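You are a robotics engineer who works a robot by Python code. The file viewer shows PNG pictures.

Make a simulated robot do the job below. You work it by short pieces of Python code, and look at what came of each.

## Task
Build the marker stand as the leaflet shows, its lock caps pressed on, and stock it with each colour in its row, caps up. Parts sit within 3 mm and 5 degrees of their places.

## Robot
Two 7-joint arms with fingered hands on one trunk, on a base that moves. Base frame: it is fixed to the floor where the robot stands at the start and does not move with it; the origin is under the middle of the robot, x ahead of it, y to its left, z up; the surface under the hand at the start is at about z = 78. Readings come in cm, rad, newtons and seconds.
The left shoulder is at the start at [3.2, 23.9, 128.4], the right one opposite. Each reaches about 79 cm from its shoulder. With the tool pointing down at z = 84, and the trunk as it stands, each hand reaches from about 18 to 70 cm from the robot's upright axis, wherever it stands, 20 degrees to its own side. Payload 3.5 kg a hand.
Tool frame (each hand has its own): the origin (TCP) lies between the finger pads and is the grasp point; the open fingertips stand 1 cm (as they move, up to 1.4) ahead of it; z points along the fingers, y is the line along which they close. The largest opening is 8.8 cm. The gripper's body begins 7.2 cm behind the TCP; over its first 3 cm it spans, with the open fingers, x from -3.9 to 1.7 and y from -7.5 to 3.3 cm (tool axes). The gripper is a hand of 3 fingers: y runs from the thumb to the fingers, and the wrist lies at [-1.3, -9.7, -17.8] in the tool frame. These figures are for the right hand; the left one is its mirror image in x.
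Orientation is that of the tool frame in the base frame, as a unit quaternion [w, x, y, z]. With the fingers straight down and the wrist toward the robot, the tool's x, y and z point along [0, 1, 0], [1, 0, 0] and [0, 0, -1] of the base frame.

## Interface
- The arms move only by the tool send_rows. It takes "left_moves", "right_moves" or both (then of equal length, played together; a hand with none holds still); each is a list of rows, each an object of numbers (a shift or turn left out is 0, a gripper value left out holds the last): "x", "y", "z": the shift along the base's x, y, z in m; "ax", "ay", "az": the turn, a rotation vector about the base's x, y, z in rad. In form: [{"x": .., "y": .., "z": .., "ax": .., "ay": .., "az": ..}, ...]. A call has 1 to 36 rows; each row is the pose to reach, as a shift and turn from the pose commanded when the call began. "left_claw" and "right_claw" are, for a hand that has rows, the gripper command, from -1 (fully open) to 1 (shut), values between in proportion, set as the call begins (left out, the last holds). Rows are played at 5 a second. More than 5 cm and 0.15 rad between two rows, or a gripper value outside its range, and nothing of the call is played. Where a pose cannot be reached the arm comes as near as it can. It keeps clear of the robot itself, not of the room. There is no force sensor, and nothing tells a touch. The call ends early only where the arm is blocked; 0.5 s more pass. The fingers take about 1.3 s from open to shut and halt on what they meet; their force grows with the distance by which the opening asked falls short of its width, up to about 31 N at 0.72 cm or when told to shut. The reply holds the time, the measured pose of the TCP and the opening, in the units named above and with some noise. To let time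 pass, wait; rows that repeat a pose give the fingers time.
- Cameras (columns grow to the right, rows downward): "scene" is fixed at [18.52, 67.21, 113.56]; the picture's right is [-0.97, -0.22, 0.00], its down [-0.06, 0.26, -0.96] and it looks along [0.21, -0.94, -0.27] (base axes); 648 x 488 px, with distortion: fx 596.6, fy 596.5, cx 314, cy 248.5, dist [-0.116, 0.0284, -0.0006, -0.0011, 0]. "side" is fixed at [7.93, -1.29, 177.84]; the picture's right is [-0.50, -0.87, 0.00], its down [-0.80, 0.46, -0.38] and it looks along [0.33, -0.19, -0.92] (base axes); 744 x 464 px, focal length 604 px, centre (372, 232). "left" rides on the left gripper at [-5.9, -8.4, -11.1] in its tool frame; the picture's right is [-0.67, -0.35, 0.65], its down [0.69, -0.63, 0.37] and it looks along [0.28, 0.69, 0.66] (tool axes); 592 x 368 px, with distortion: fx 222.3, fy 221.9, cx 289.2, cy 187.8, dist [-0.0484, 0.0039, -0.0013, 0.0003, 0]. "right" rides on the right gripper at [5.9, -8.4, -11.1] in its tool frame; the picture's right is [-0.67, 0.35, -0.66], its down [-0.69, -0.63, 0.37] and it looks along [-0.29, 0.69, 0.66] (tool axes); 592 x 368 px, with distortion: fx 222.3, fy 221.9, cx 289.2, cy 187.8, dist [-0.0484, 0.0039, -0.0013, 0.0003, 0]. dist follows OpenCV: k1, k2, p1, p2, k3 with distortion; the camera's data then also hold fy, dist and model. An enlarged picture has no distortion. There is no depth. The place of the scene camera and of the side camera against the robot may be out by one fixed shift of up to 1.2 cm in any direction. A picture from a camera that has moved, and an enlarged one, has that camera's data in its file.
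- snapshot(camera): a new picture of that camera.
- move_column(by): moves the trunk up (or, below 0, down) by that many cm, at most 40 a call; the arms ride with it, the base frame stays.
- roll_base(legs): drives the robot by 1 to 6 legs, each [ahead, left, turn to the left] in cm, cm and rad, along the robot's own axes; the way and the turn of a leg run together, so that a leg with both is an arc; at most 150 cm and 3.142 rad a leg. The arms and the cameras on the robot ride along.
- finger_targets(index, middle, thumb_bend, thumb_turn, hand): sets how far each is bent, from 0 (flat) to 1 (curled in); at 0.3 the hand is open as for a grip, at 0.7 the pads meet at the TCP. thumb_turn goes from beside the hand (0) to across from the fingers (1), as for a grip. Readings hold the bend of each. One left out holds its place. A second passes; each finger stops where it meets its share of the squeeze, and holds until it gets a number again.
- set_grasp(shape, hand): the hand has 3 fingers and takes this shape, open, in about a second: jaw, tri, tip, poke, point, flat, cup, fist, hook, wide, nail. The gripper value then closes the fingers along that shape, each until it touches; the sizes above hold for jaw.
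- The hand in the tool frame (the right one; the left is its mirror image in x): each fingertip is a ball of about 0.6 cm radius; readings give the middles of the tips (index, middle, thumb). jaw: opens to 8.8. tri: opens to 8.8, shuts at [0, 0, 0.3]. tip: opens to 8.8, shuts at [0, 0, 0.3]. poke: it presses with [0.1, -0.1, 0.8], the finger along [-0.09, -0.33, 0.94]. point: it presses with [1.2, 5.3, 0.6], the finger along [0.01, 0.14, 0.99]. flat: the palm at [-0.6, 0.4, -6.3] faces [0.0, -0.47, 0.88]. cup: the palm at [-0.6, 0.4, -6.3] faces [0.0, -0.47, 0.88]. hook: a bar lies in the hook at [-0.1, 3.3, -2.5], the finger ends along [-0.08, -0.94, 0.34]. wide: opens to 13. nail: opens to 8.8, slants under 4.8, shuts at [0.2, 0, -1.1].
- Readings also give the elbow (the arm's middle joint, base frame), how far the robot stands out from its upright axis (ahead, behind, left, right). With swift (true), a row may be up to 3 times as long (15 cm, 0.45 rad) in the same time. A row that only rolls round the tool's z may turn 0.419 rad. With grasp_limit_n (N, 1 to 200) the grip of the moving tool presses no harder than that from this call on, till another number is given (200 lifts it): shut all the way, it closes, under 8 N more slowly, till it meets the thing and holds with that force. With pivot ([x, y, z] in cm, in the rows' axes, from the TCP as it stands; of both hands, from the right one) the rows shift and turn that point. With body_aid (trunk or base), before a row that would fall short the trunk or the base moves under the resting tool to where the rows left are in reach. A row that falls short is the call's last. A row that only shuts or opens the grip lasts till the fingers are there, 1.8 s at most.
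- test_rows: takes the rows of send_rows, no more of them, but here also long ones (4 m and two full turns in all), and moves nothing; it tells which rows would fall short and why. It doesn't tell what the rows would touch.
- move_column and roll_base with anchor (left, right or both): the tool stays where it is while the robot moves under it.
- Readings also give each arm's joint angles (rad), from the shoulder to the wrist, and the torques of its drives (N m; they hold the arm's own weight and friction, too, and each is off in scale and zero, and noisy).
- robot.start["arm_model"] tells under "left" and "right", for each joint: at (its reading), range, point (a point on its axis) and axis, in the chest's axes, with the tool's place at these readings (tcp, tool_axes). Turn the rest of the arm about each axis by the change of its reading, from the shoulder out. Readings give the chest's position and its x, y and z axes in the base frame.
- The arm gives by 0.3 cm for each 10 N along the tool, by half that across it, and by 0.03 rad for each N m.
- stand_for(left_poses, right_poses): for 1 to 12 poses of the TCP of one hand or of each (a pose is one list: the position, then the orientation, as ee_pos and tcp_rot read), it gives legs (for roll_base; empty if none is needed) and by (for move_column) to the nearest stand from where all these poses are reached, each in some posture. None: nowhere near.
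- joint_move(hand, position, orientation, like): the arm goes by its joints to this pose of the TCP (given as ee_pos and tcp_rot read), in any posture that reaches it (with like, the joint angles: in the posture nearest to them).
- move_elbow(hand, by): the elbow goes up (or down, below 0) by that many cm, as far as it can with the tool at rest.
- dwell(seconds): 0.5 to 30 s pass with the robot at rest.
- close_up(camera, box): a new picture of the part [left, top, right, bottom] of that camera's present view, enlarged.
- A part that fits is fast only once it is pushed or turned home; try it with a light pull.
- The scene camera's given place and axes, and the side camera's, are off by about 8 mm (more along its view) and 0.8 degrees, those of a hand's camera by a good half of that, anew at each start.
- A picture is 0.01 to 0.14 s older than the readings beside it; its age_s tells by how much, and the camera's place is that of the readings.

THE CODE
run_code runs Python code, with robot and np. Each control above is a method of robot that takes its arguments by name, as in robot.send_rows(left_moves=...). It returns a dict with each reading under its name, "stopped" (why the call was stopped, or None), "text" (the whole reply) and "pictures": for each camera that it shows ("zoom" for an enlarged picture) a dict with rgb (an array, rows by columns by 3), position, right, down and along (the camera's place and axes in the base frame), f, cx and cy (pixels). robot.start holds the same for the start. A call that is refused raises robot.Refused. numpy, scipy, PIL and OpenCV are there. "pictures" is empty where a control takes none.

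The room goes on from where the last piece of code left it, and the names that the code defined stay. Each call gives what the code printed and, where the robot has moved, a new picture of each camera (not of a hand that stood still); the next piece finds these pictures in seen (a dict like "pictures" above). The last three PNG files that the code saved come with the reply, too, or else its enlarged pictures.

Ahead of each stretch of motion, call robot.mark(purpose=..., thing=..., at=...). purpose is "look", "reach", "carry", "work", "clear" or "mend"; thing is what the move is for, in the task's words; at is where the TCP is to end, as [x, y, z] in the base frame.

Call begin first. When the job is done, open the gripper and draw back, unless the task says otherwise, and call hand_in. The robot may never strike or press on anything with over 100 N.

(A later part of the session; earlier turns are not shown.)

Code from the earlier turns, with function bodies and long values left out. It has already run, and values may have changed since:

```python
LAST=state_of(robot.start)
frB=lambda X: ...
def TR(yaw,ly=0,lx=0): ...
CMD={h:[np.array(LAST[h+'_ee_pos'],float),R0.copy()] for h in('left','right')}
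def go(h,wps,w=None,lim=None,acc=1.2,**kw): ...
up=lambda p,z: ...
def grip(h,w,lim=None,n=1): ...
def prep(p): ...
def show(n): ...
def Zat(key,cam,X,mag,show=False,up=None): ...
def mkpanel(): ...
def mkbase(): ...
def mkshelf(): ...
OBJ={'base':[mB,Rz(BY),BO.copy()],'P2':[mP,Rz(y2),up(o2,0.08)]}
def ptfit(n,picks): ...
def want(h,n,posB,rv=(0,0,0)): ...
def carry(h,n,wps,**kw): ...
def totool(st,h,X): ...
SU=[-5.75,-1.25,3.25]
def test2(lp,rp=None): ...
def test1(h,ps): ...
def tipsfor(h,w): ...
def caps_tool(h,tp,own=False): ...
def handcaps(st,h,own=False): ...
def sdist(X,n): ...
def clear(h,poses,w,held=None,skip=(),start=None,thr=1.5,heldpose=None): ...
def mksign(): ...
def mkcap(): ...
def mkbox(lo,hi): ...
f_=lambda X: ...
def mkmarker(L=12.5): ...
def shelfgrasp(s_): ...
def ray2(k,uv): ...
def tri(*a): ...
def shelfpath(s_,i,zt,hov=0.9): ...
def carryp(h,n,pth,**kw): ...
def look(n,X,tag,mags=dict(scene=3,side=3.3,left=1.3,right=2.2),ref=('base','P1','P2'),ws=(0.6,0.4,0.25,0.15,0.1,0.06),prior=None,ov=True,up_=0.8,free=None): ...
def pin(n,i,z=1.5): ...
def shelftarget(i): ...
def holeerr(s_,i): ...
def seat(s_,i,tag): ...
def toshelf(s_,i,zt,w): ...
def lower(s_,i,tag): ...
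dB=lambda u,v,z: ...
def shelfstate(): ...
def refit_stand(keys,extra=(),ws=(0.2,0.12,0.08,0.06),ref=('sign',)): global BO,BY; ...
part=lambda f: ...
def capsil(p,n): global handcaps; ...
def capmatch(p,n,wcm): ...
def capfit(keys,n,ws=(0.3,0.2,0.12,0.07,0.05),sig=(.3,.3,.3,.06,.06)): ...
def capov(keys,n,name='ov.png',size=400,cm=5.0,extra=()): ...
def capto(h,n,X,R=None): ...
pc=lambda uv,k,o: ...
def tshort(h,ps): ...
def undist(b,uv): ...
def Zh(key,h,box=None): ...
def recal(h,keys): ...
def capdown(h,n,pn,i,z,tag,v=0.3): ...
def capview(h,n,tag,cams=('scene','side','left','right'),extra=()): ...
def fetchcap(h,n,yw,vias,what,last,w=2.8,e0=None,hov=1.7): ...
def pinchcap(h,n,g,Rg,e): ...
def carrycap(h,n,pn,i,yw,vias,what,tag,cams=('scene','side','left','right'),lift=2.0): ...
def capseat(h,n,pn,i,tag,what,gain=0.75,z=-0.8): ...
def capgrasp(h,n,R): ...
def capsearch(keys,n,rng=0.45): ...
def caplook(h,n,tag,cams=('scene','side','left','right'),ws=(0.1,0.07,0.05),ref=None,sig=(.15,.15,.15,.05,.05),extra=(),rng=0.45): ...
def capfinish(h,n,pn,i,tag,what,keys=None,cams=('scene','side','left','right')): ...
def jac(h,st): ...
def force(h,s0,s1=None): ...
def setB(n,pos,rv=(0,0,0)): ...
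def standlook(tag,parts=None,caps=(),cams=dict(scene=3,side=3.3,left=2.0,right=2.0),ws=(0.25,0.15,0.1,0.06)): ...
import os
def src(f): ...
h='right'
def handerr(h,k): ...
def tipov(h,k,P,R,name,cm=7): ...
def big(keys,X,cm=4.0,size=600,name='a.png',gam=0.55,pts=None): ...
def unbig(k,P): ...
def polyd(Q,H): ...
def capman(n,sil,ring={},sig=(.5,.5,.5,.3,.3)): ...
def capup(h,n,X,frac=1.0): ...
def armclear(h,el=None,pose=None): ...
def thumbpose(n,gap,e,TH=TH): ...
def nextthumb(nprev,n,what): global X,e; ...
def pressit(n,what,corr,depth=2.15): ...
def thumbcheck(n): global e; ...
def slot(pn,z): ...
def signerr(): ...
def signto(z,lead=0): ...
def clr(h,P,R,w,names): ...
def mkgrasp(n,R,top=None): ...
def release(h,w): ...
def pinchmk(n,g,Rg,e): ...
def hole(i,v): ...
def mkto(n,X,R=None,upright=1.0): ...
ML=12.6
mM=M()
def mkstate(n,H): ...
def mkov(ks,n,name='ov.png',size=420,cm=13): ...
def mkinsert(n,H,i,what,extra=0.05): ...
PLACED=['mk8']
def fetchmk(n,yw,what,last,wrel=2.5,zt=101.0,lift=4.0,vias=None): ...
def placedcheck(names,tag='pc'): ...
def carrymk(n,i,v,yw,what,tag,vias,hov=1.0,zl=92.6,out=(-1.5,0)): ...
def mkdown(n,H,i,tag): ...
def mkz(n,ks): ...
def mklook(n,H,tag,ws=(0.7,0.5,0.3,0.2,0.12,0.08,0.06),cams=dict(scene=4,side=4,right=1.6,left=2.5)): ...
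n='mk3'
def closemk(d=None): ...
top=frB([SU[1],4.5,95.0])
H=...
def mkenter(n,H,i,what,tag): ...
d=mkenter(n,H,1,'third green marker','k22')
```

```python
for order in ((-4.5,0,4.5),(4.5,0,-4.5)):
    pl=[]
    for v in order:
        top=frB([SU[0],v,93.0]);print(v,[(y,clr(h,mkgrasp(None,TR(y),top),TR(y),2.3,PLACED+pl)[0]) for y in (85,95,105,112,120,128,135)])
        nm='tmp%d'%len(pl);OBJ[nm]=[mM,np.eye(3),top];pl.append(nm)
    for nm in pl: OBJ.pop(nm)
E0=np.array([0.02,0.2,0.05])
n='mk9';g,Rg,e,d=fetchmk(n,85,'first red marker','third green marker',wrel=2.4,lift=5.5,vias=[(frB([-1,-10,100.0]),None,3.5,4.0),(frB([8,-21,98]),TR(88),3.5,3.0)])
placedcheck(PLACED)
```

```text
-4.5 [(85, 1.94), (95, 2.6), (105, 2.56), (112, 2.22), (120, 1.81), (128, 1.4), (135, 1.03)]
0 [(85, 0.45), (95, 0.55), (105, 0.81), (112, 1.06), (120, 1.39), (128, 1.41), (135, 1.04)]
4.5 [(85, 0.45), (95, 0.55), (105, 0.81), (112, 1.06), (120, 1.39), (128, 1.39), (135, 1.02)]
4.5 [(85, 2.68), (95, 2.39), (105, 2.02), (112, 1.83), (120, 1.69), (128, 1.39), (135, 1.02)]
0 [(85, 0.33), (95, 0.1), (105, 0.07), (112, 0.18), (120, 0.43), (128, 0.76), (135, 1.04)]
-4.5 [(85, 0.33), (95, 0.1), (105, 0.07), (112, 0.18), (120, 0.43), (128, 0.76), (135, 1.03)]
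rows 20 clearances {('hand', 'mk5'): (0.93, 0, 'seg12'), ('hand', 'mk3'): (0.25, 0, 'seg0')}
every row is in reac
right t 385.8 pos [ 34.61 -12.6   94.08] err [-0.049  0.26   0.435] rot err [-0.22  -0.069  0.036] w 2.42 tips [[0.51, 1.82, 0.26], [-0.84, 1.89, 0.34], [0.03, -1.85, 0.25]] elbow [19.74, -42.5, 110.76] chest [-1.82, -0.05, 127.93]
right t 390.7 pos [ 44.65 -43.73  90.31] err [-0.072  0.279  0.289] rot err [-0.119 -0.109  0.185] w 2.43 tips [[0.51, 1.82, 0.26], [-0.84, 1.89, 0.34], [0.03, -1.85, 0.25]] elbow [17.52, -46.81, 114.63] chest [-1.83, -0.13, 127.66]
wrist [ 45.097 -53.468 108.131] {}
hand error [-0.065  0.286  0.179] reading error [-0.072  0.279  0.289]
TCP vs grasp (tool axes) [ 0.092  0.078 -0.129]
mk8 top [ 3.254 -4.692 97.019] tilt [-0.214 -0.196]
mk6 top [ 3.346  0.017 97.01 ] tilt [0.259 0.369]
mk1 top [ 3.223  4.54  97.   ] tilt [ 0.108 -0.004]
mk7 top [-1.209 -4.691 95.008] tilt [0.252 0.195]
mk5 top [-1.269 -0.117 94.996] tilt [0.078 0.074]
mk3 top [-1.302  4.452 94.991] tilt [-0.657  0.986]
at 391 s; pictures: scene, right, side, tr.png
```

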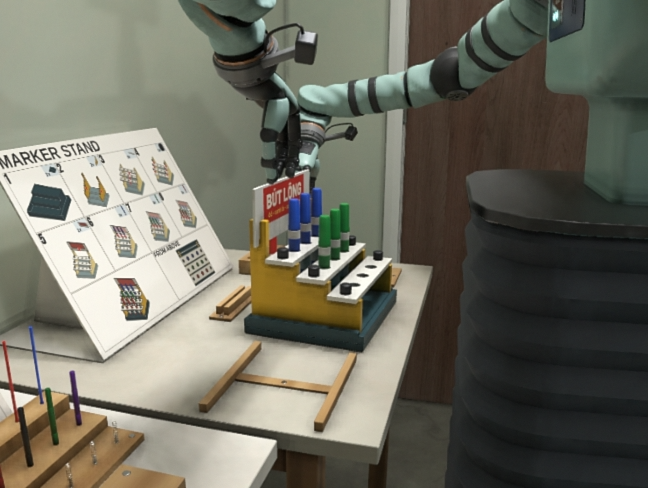

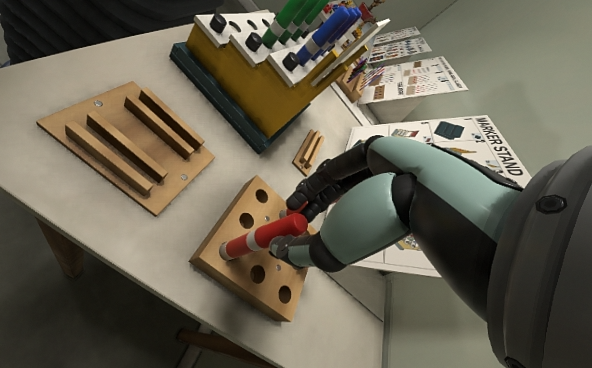

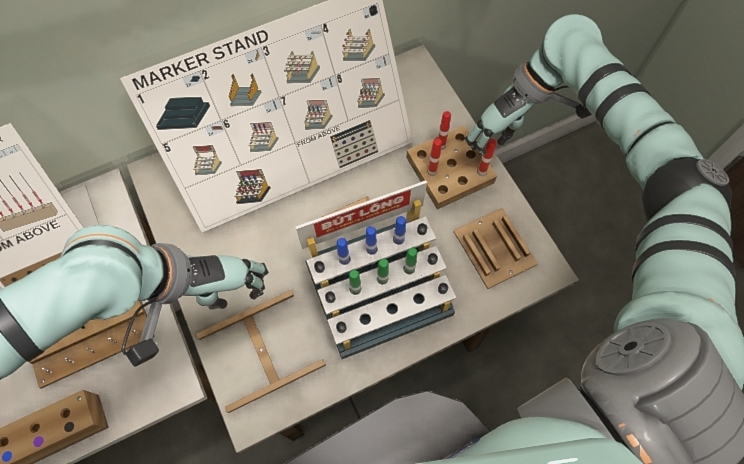

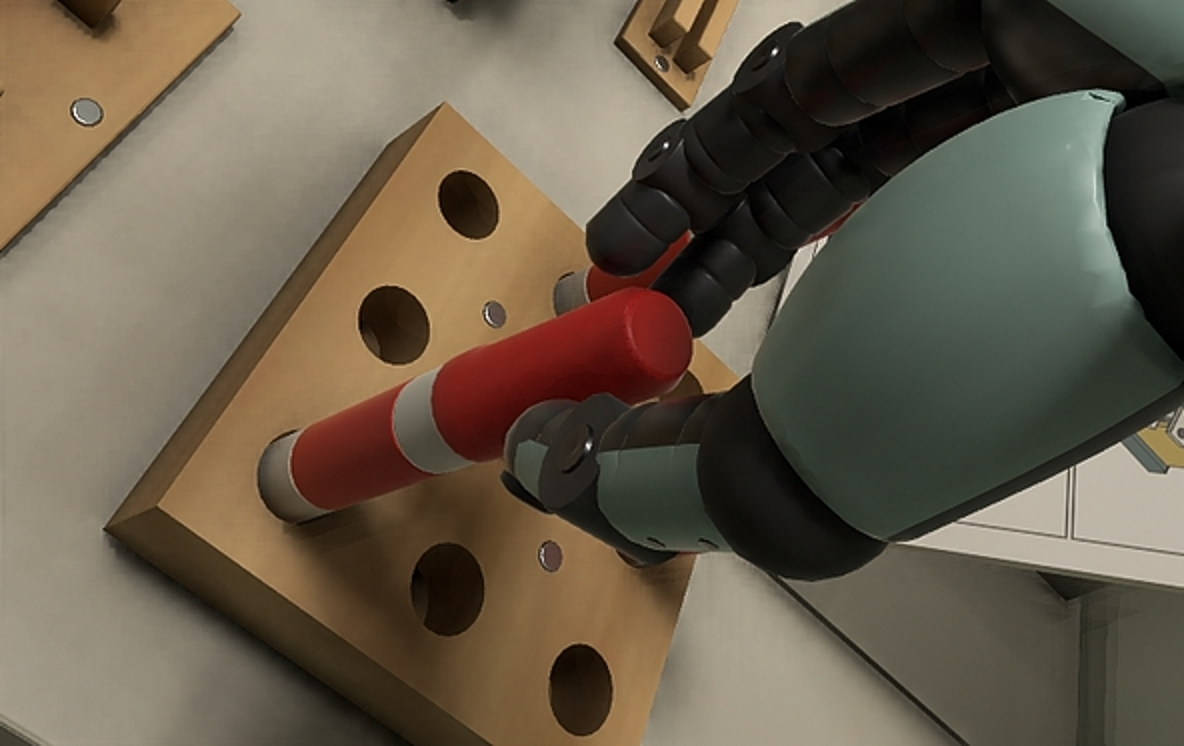

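```python
closemk(d)
H,d=carrymk(n,0,-4.5,100,'first red marker','k23',[(-5.6,-14.5,89.6,0.8),(-6.0,-7.0,89.2,1.0)],zl=86.0,out=(-3.0,0.5),hov=1.0)
```

```text
right t 392.2 pos [ 44.65 -43.73  90.33] err [-0.072  0.279  0.309] rot err [-0.119 -0.109  0.185] w 0.85 tips [[0.53, 0.98, 0.31], [-1.08, 0.99, 0.29], [0.0, -1.14, 0.3]] elbow [17.52, -46.81, 114.63] chest [-1.84, -0.12, 127.66]
rows 17 clearances {('held', 's2'): (1.65, 15), ('held', 's3'): (1.29, 16)}
every row is in reac
right t 397.4 pos [ 28.98 -20.64  98.33] err [-0.145  0.217  0.386] rot err [-0.134  0.218  0.098] w 0.85 tips [[0.55, 0.87, 0.26], [-0.97, 0.87, 0.34], [0.04, -1.13, 0.14]] elbow [11.77, -50.29, 116.01] chest [-1.92, -0.17, 127.8]
band offset 0.1
mk9 lower end vs hole [-0.11  -0.305  1.059] tilt [1.288 1.684]
at 397 s; pictures: scene, right, side, ov.png
```

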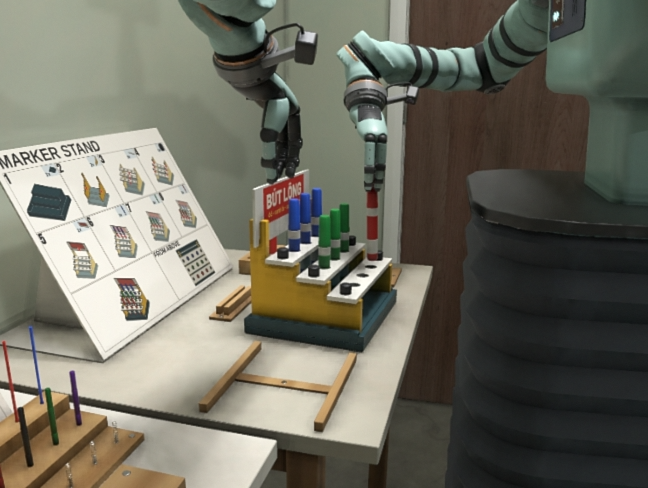

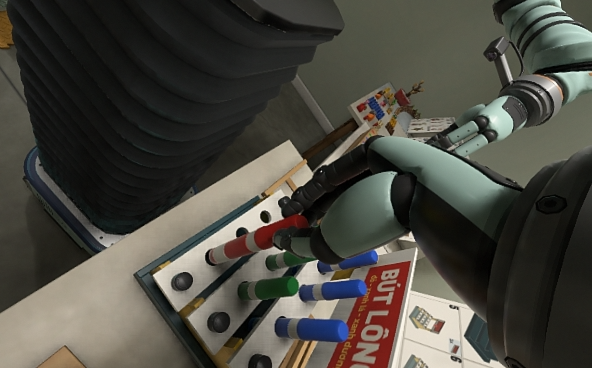

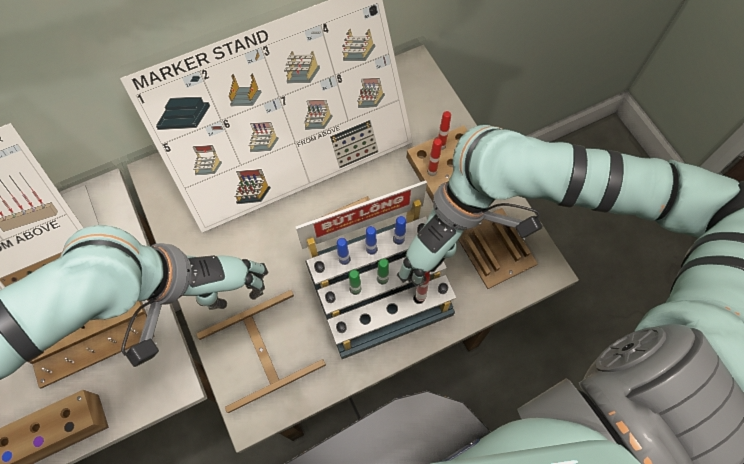

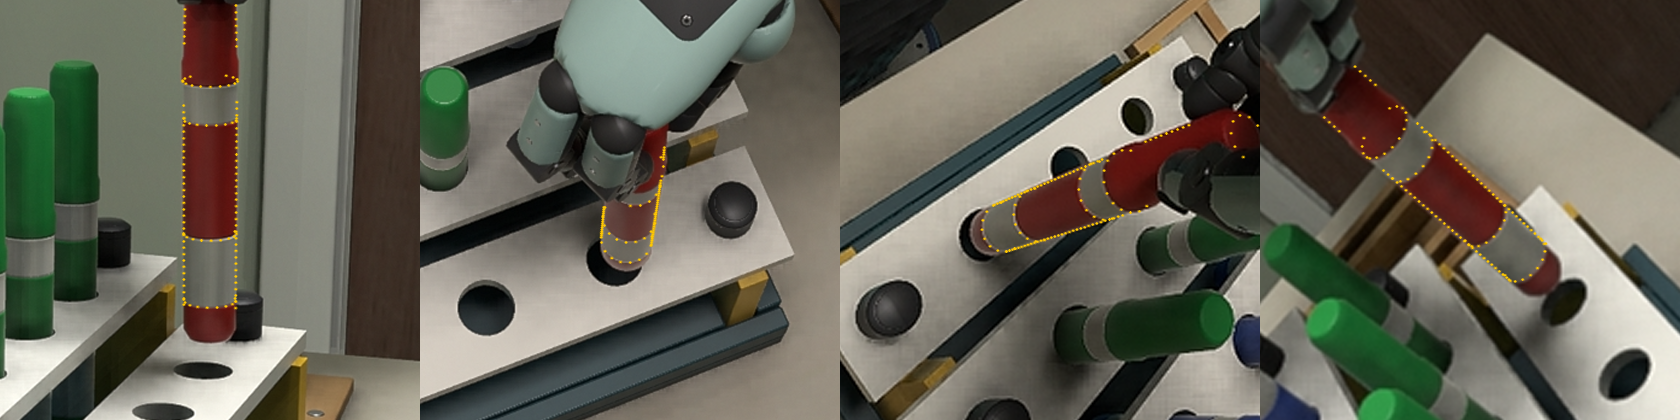

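```python
d=mkenter(n,H,0,'first red marker','k24');os.replace('ov.png','ov0.png')
assert abs(d[2]+5.08)<0.3
n='mk4';g,Rg,e,d=fetchmk(n,80,'second red marker','first red marker',wrel=2.4,lift=4.5,vias=[(frB([-2.5,-13.5,98.0]),None,3.5,4.0),(frB([10,-17.5,98]),TR(82),3.5,3.0)])
placedcheck(PLACED)
```

```text
right t 398.5 pos [ 29.14 -20.41  97.5 ] err [-0.136  0.16   0.265] rot err [-0.134  0.218  0.098] w 0.85 tips [[0.55, 0.87, 0.26], [-0.96, 0.88, 0.24], [0.07, -1.23, 0.17]] elbow [11.9, -50.12, 115.48] chest [-1.91, -0.16, 127.8]
band offset 0.1
mk9 lower end vs hole [0.014 0.186 0.277] tilt [0.607 0.423]
right t 399.8 pos [ 29.14 -20.32  96.46] err [-0.096  0.433  0.301] rot err [-0.134  0.218  0.098] w 0.77 tips [[0.53, 0.88, 0.38], [-0.96, 0.88, 0.24], [0.07, -1.23, 0.17]] elbow [11.22, -50.21, 115.04] chest [-1.92, -0.16, 127.8]
band offset 0.1
mk9 lower end vs hole [ 0.11  -0.12  -0.761] tilt [0.519 1.42 ]
rows 1 clearances {}
right t 401.5 pos [ 29.02 -20.52  92.17] err [0.011 0.352 0.397] rot err [-0.066 -0.085  0.097] w 0.7 tips [[0.47, 0.93, 0.29], [-0.86, 0.89, 0.41], [-0.02, -1.21, 0.3]] elbow [9.62, -48.92, 112.4] chest [-2.05, -0.13, 127.81]
force [0.66  0.413 2.708]
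band offset 0.1
mk9 lower end vs hole [-0.017 -0.221 -5.072] tilt [0.502 1.239]
rows 18 clearances {('hand', 'mk9'): (0.43, 0, 'seg0')}
every row is in reac
right t 402.9 pos [ 28.98 -20.68  92.04] err [-0.029  0.192  0.267] rot err [-0.066 -0.085  0.097] w 2.07 tips [[0.48, 1.78, 0.26], [-0.91, 1.84, 0.47], [0.02, -1.92, 0.27]] elbow [9.71, -48.63, 112.16] chest [-2.0, -0.16, 127.8]
right t 407.0 pos [ 49.19 -36.05  90.35] err [0.006 0.197 0.343] rot err [ 0.124  0.104 -0.212] w 2.06 tips [[0.48, 1.78, 0.26], [-0.91, 1.84, 0.47], [0.02, -1.92, 0.27]] elbow [20.01, -44.04, 113.54] chest [-1.7, -0.1, 127.78]
wrist [ 48.782 -45.865 108.13 ] {}
hand error [0.028 0.265 0.223] reading error [0.006 0.197 0.343]
TCP vs grasp (tool axes) [ 0.004  0.066 -0.173]
mk8 top [ 3.265 -4.714 97.018] tilt [-0.128 -0.392]
mk6 top [ 3.356  0.01  97.011] tilt [0.333 0.305]
mk1 top [ 3.218  4.54  97.   ] tilt [0.1   0.018]
mk7 top [-1.212 -4.688 95.011] tilt [0.226 0.236]
mk5 top [-1.27  -0.117 94.996] tilt [0.056 0.098]
mk3 top [-1.294  4.454 94.99 ] tilt [-0.598  1.084]
mk9 top [-5.69  -4.575 92.987] tilt [0.098 0.336]
at 407 s; pictures: scene, right, side, ov0.png, tr.png
```

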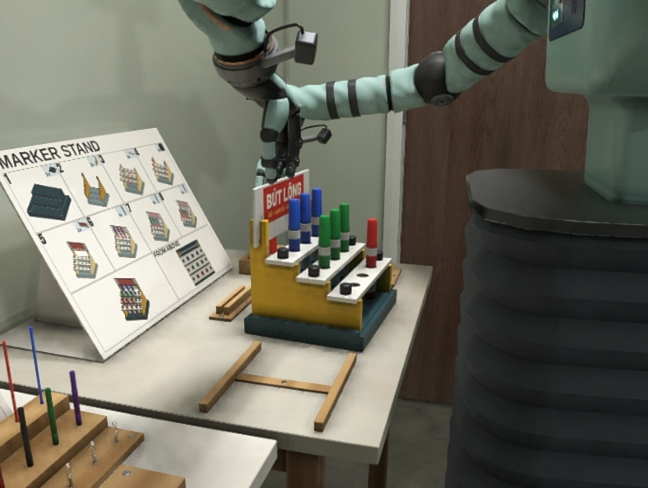

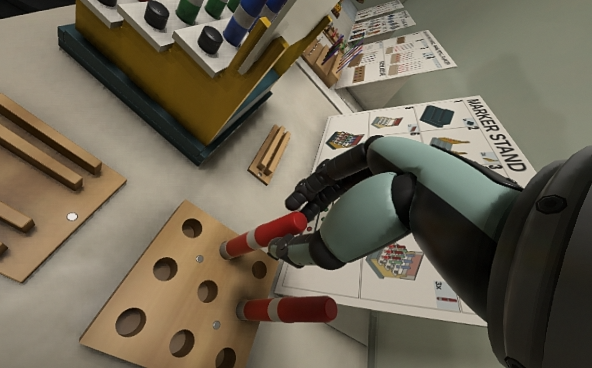

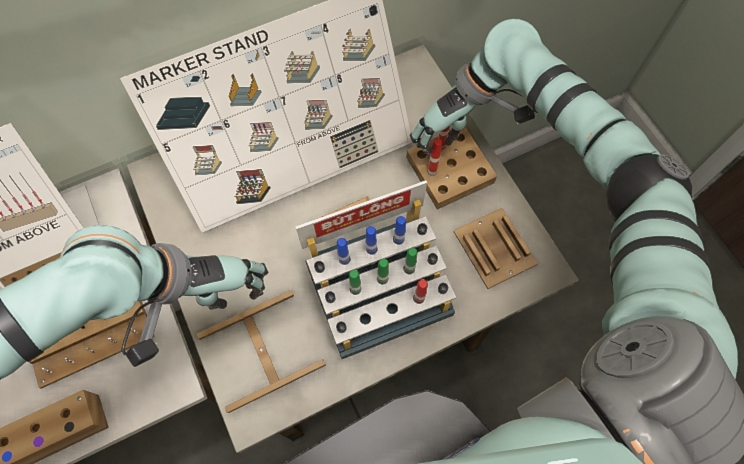

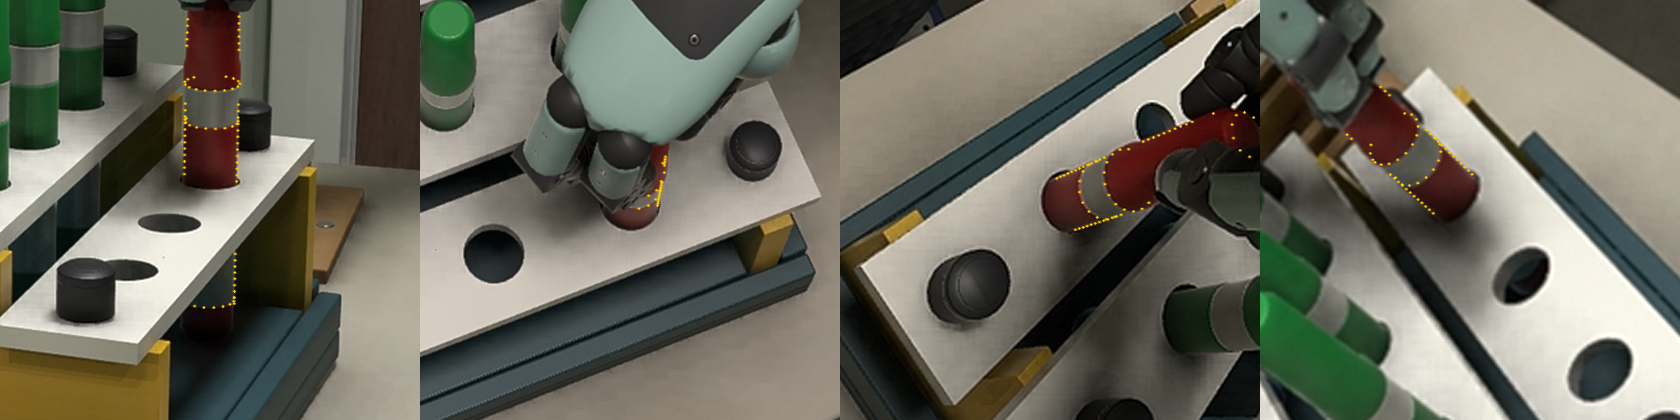

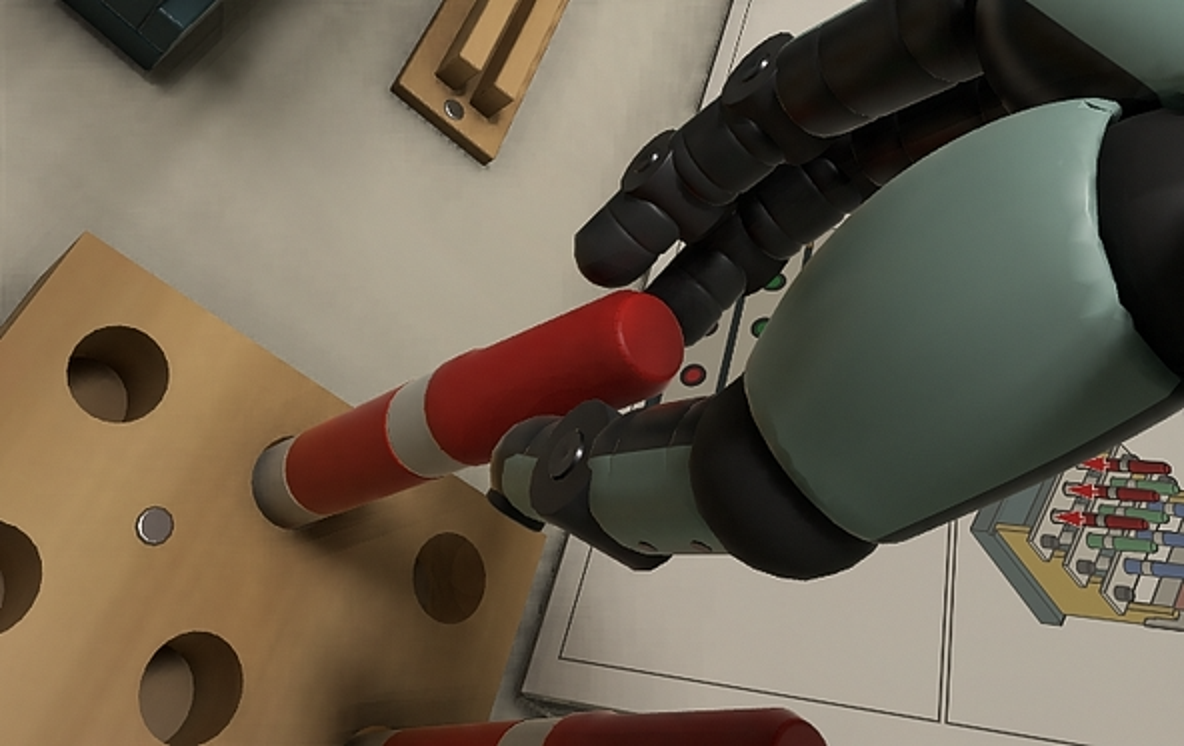

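```python
closemk(d)
H,d=carrymk(n,0,0,115,'second red marker','k25',[(-7.5,-15,88.6,0.85),(-9.9,-6,88.3,1.0),(-9.2,-1.0,88.0,1.0)],zl=86.0,out=(-3.0,-0.5),hov=1.0)
```

```text
right t 408.3 pos [ 49.19 -36.04  90.35] err [0.006 0.207 0.343] rot err [ 0.124  0.104 -0.212] w 0.99 tips [[0.47, 1.18, 0.3], [-0.91, 1.07, 0.29], [0.03, -1.04, 0.24]] elbow [20.01, -44.04, 113.54] chest [-1.7, -0.1, 127.78]
rows 20 clearances {('held', 's2'): (1.64, 19), ('held', 's3'): (1.29, 19)}
every row is in reac
right t 413.3 pos [ 29.77 -16.19  98.2 ] err [-0.081  0.196  0.267] rot err [-0.025  0.112  0.07 ] w 0.96 tips [[0.47, 0.98, 0.34], [-0.91, 1.07, 0.29], [0.03, -1.04, 0.24]] elbow [16.91, -46.88, 113.8] chest [-1.95, -0.1, 128.07]
band offset 0.1
mk4 lower end vs hole [0.356 0.1   0.929] tilt [-1.073  1.046]
at 413 s; pictures: scene, right, side, ov.png
```

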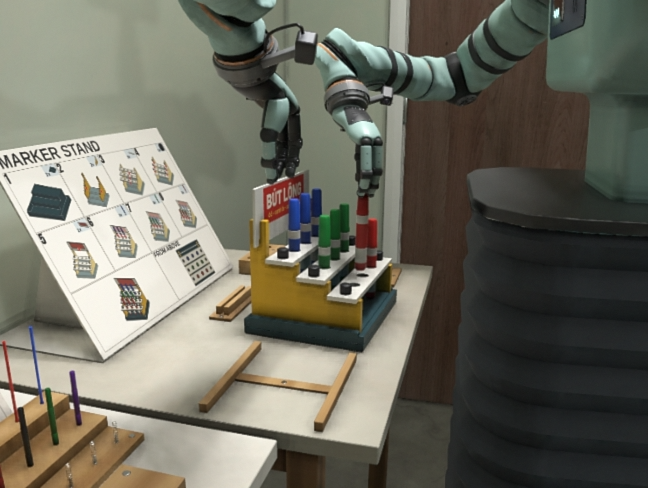

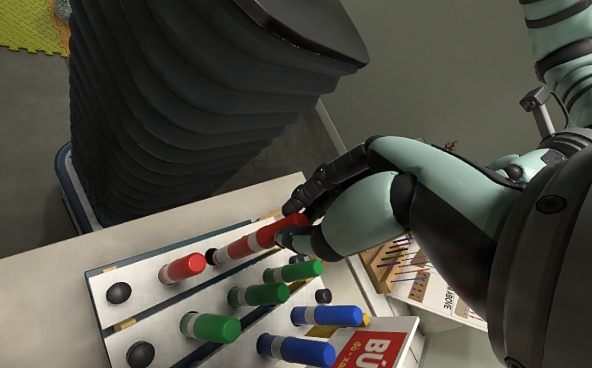

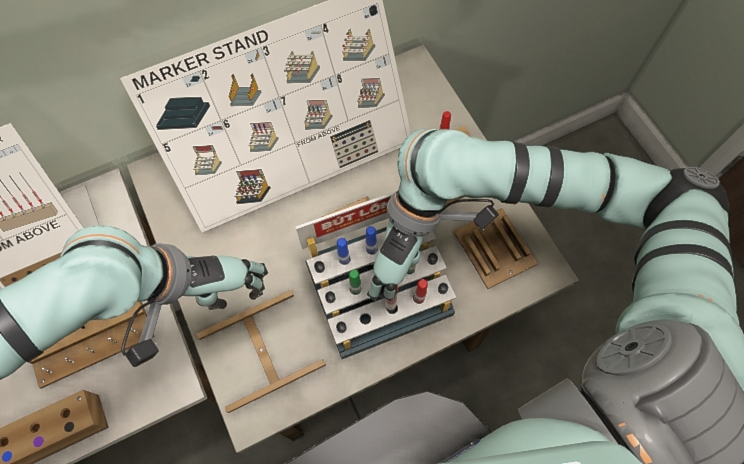

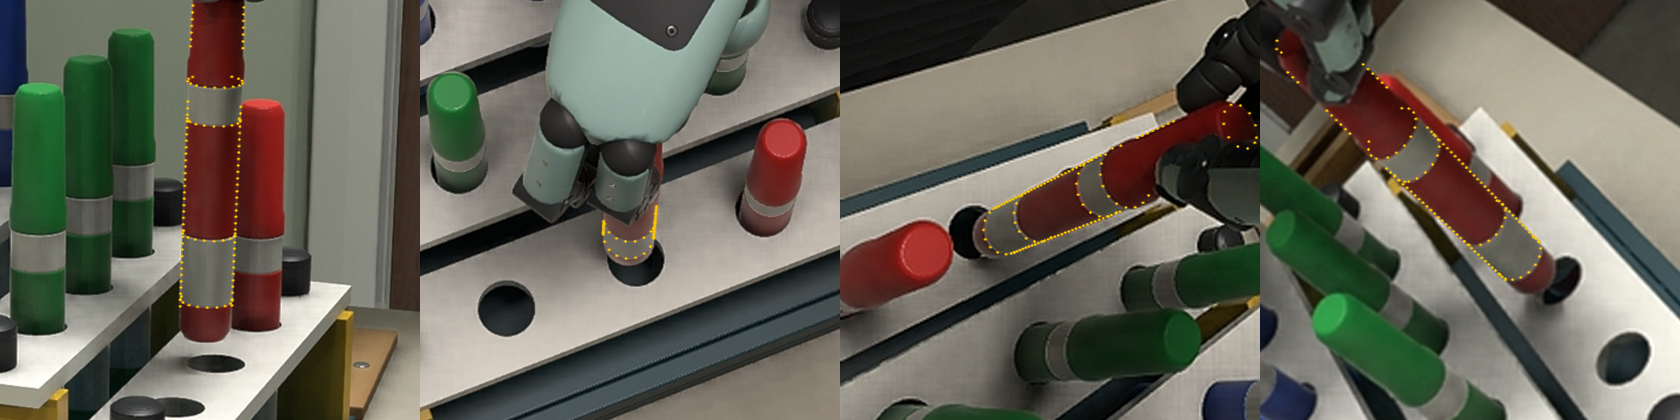

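```python
d=mkenter(n,H,0,'second red marker','k26');os.replace('ov.png','ov0.png')
assert abs(d[2]+5.08)<0.3
E0=np.array([0.02,0.22,0.15])
n='mk2';g,Rg,e,d=fetchmk(n,85,'third red marker','second red marker',wrel=2.4,lift=5.8,vias=[(frB([-3.5,-12.5,98.8]),None,3.5,4.0),(frB([12,-20,98]),TR(88),3.5,3.0)])
placedcheck(PLACED)
```

```text
right t 414.1 pos [ 29.41 -16.09  97.7 ] err [-0.075  0.345  0.346] rot err [-0.112 -0.025  0.07 ] w 0.96 tips [[0.47, 0.98, 0.34], [-0.91, 1.07, 0.29], [0.03, -1.04, 0.24]] elbow [16.66, -46.53, 113.68] chest [-1.95, -0.1, 128.07]
band offset 0.1
mk4 lower end vs hole [0.037 0.016 0.381] tilt [-1.244  1.148]
right t 415.2 pos [ 29.34 -16.02  96.45] err [-0.106  0.426  0.277] rot err [-0.112 -0.025  0.07 ] w 0.96 tips [[0.47, 0.98, 0.34], [-0.91, 1.07, 0.29], [0.03, -1.04, 0.24]] elbow [16.35, -46.51, 112.88] chest [-1.94, -0.1, 128.07]
band offset 0.0
mk4 lower end vs hole [ 0.011 -0.007 -0.817] tilt [-1.389  1.51 ]
rows 1 clearances {}
right t 416.8 pos [ 29.35 -16.38  92.28] err [-0.309  0.38   0.427] rot err [-0.08  -0.14   0.069] w 0.97 tips [[0.47, 0.98, 0.34], [-0.91, 1.07, 0.29], [0.18, -0.94, 0.18]] elbow [14.78, -45.66, 110.53] chest [-1.84, -0.06, 127.79]
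force [ 2.246  0.754 -0.313]
band offset 0.0
mk4 lower end vs hole [-0.034 -0.009 -5.064] tilt [-0.59  -0.226]
rows 21 clearances {('hand', 'mk9'): (1.23, 0, 'seg12'), ('hand', 'mk4'): (0.11, 0, 'seg0')}
(row 20: the arm is stretched; short by 1.0 cm and 0.0 rad; the last pose is in reach with the trunk moved by -10.0 cm; )
Traceback (most recent call last):
  File "code173", line 4, in <module>
    n='mk2';g,Rg,e,d=fetchmk(n,85,'third red marker','second red marker',wrel=2.4,lift=5.8,vias=[(frB([-3.5,-12.5,98.8]),None,3.5,4.0),(frB([12,-20,98]),TR(88),3.5,3.0)])
                     ~~~~~~~^^^^^^^^^^^^^^^^^^^^^^^^^^^^^^^^^^^^^^^^^^^^^^^^^^^^^^^^^^^^^^^^^^^^^^^^^^^^^^^^^^^^^^^^^^^^^^^^^^^^^^^^^^^^^^^^^^^^^^^^^^^^^^^^^^^^^^^^^^^^^^
  File "code149", line 7, in fetchmk
    clear(h,[(p+E0,R) for p,R in pth],wrel,start=(c+E0,CMD[h][1]),skip=[n]);assert tshort(h,pth)
                                                                                   ~~~~~~^^^^^^^
AssertionError
at 417 s; pictures: scene, right, side, ov0.png
```

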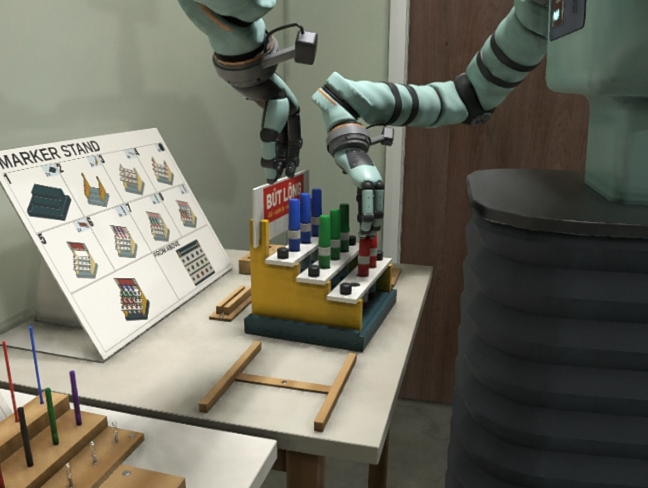

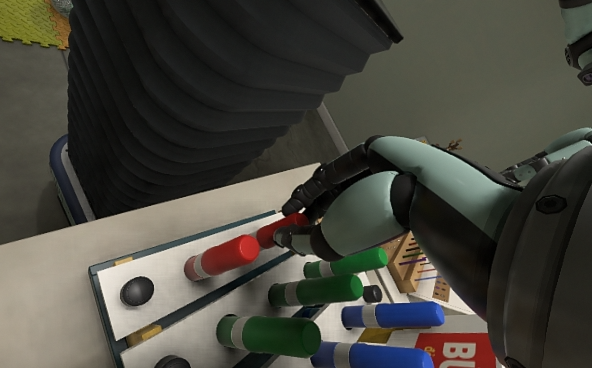

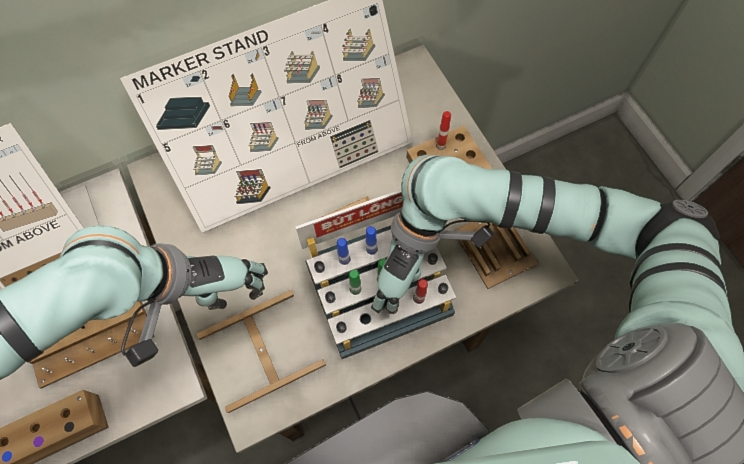

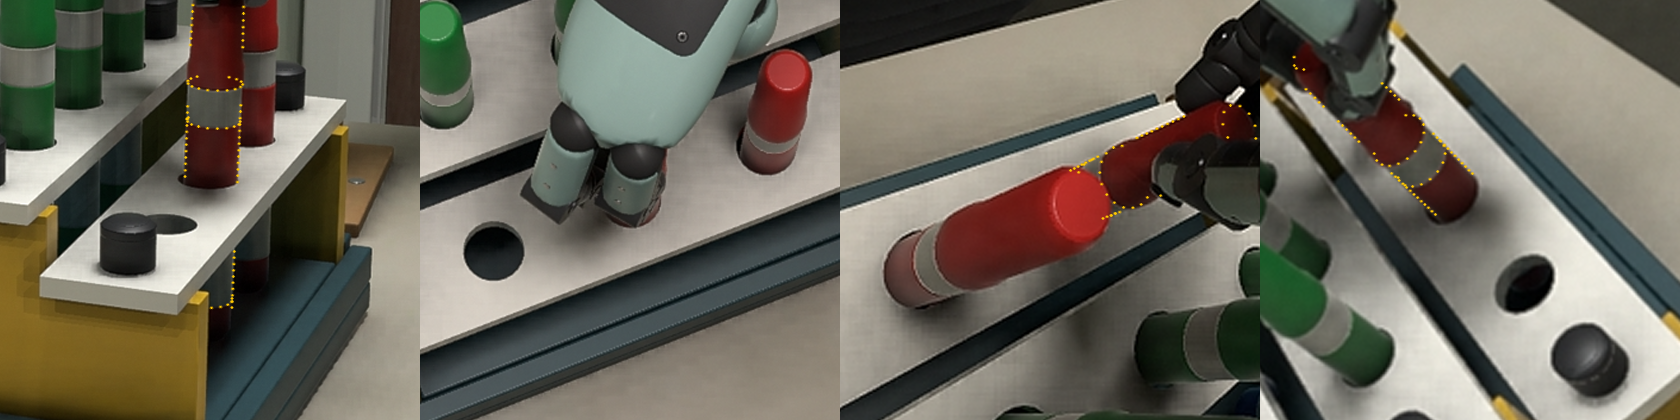

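```python
n='mk2';g,Rg,e,d=fetchmk(n,52,'third red marker','second red marker',wrel=2.4,lift=5.8,vias=[(frB([-3.5,-12.5,98.8]),TR(100),3.5,4.0),(frB([12,-20,98]),TR(65),3.5,3.0)])
placedcheck(PLACED)
```

```text
rows 21 clearances {('hand', 'mk9'): (1.23, 0, 'seg12'), ('hand', 'mk4'): (0.11, 0, 'seg0')}
every row is in reac
right t 417.9 pos [ 29.34 -16.4   92.26] err [-0.319  0.36   0.407] rot err [-0.08  -0.14   0.069] w 2.24 tips [[0.48, 1.85, 0.23], [-1.01, 1.74, 0.23], [0.02, -1.76, 0.21]] elbow [14.52, -45.41, 110.25] chest [-1.83, -0.07, 127.78]
right t 422.6 pos [ 52.9  -40.23  90.19] err [-0.044  0.187  0.271] rot err [ 0.075  0.217 -0.174] w 2.25 tips [[0.48, 1.85, 0.23], [-1.01, 1.74, 0.23], [0.03, -1.92, 0.31]] elbow [19.66, -44.61, 113.93] chest [-1.87, -0.04, 127.89]
wrist [ 47.994 -48.682 107.998] {}
hand error [-0.028  0.327  0.105] reading error [-0.044  0.187  0.271]
TCP vs grasp (tool axes) [0.104 0.055 0.045]
mk8 top [ 3.272 -4.72  97.017] tilt [-0.077 -0.433]
mk6 top [ 3.351  0.01  97.008] tilt [0.298 0.303]
mk1 top [ 3.214  4.544 96.998] tilt [0.013 0.119]
mk7 top [-1.211 -4.689 95.01 ] tilt [0.252 0.226]
mk5 top [-1.269 -0.118 94.998] tilt [0.075 0.063]
mk3 top [-1.294  4.451 94.99 ] tilt [-0.605  1.059]
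mk9 top [-5.673 -4.587 92.996] tilt [0.265 0.158]
mk4 top [-5.723  0.1   92.977] tilt [-0.008  0.264]
at 423 s; pictures: scene, right, side, tr.png
```

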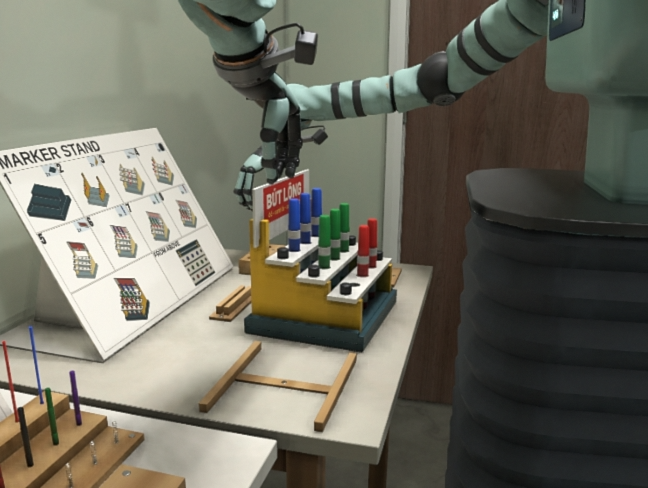

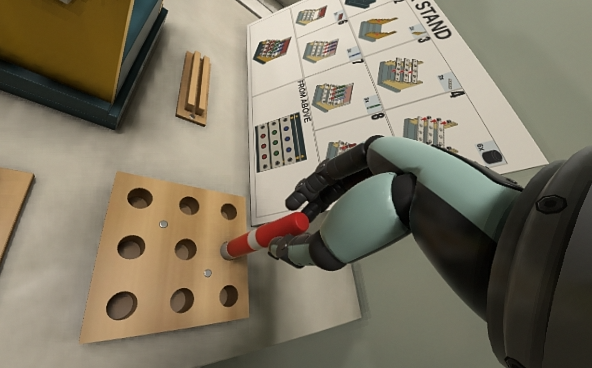

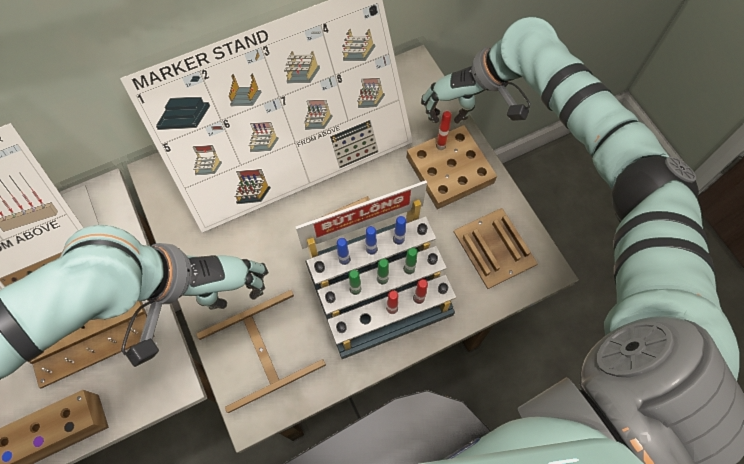

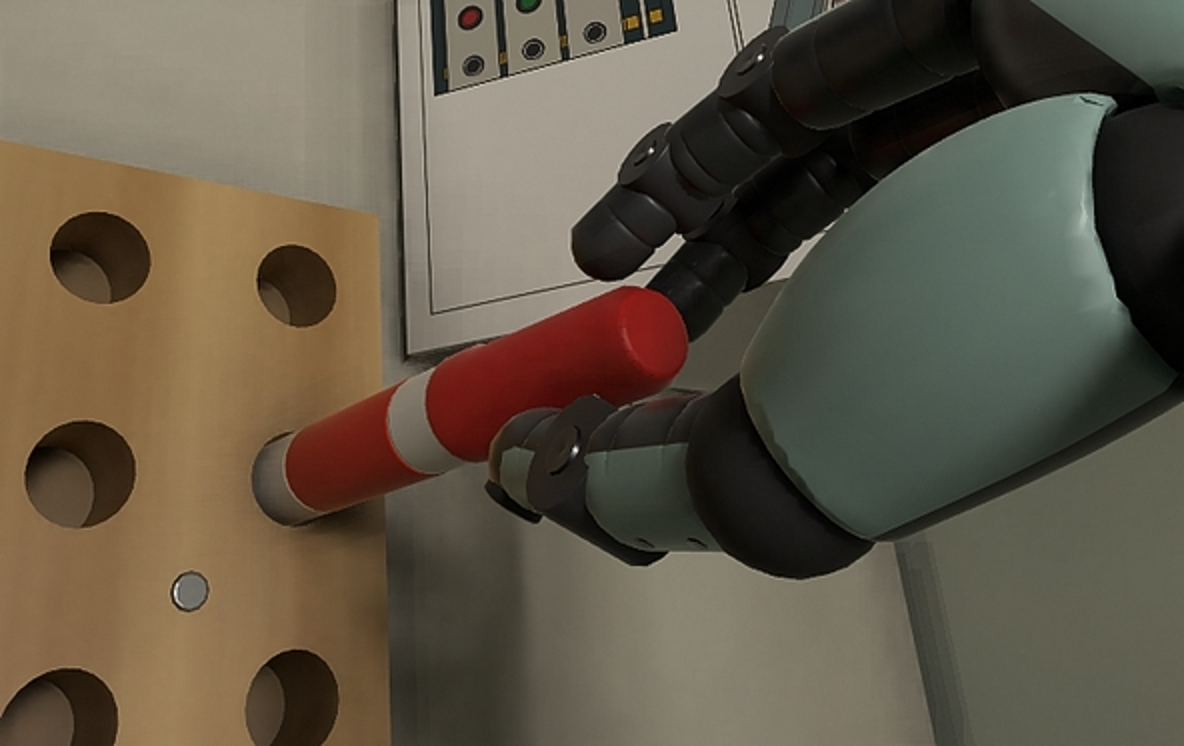

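```python
closemk(d)
H,d=carrymk(n,0,4.5,115,'third red marker','k27',[(-7.0,-15.5,88.6,0.85),(-9.9,-6,88.3,1.0),(-9.5,3.4,88.0,1.0)],zl=86.0,out=(-3.0,0.0),hov=1.0)
```

```text
right t 424.1 pos [ 52.89 -40.28  90.19] err [-0.054  0.137  0.271] rot err [ 0.075  0.217 -0.174] w 0.9 tips [[0.47, 1.29, 0.33], [-0.92, 1.14, 0.3], [-0.02, -0.96, 0.29]] elbow [19.66, -44.61, 113.93] chest [-1.88, -0.04, 127.89]
rows 23 clearances {('held', 's2'): (1.63, 22), ('held', 's3'): (1.29, 22)}
every row is in reac
right t 429.6 pos [ 30.48 -11.55  98.13] err [-0.103  0.324  0.308] rot err [-0.099  0.447  0.182] w 0.87 tips [[0.53, 1.08, 0.35], [-1.01, 1.22, 0.37], [-0.02, -0.94, 0.23]] elbow [19.76, -43.29, 112.03] chest [-1.85, -0.11, 128.03]
band offset 0.1
mk2 lower end vs hole [0.201 0.396 0.974] tilt [-0.323  0.627]
at 430 s; pictures: scene, right, side, ov.png
```

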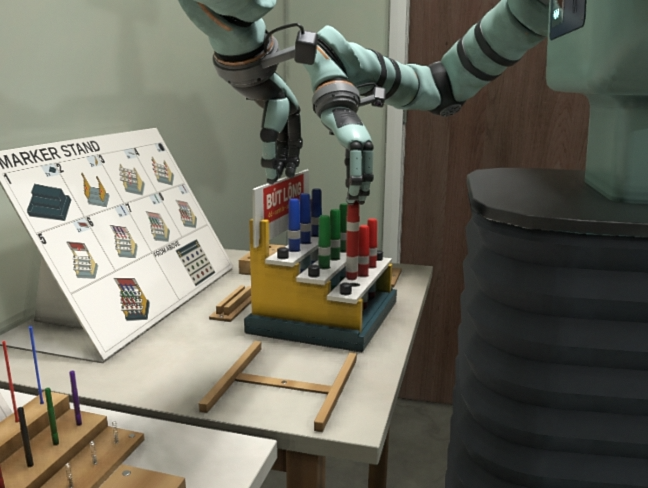

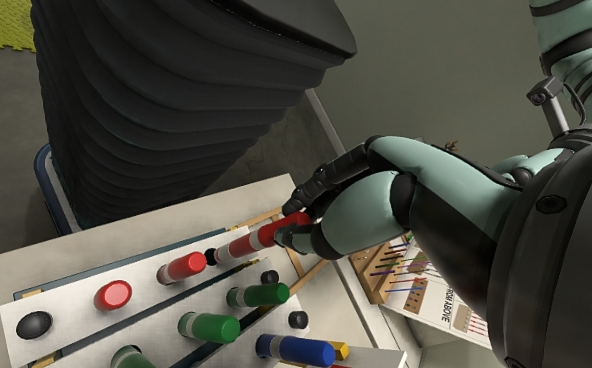

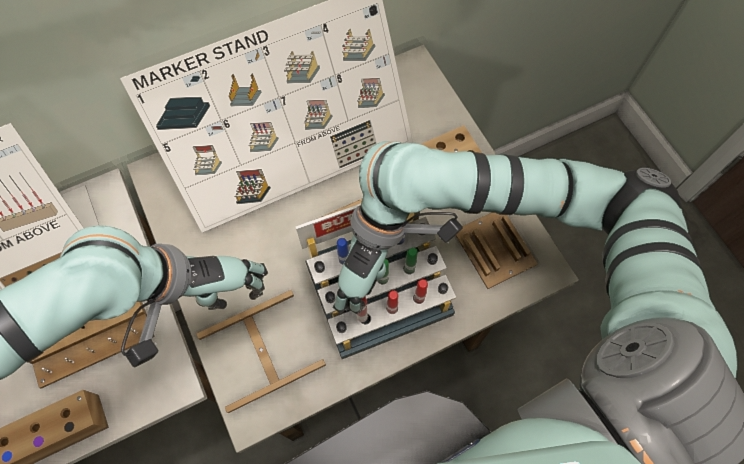

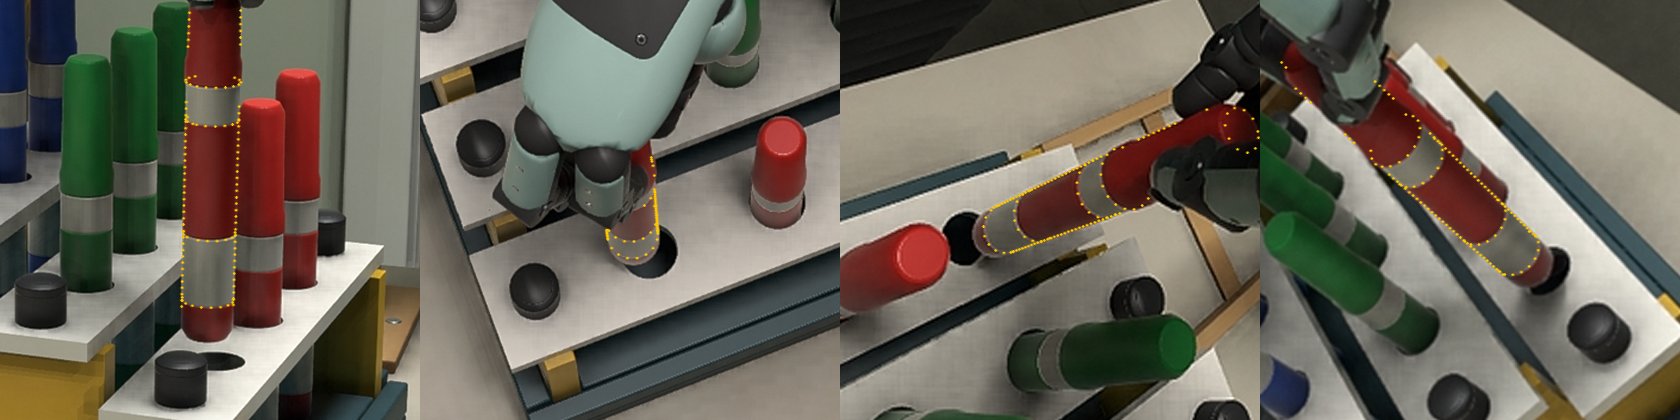

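```python
d=mkenter(n,H,0,'third red marker','k28')
```

```text
right t 430.7 pos [ 30.25 -11.96  97.54] err [-0.078  0.278  0.342] rot err [-0.161  0.199  0.182] w 0.97 tips [[0.45, 1.05, 0.28], [-0.96, 1.23, 0.29], [-0.11, -1.13, 0.31]] elbow [19.31, -43.3, 111.72] chest [-1.82, -0.1, 128.03]
band offset 0.1
mk2 lower end vs hole [-0.054 -0.375  0.386] tilt [0.778 2.18 ]
Traceback (most recent call last):
  File "code176", line 1, in <module>
    d=mkenter(n,H,0,'third red marker','k28')
  File "code168", line 5, in mkenter
    assert np.linalg.norm(d[:2])<0.25 and d[2]>0.12,'off'
           ^^^^^^^^^^^^^^^^^^^^^^^^^^^^^^^^^^^^^^^^
AssertionError: off
at 431 s; pictures: scene, right, side, ov.png
```

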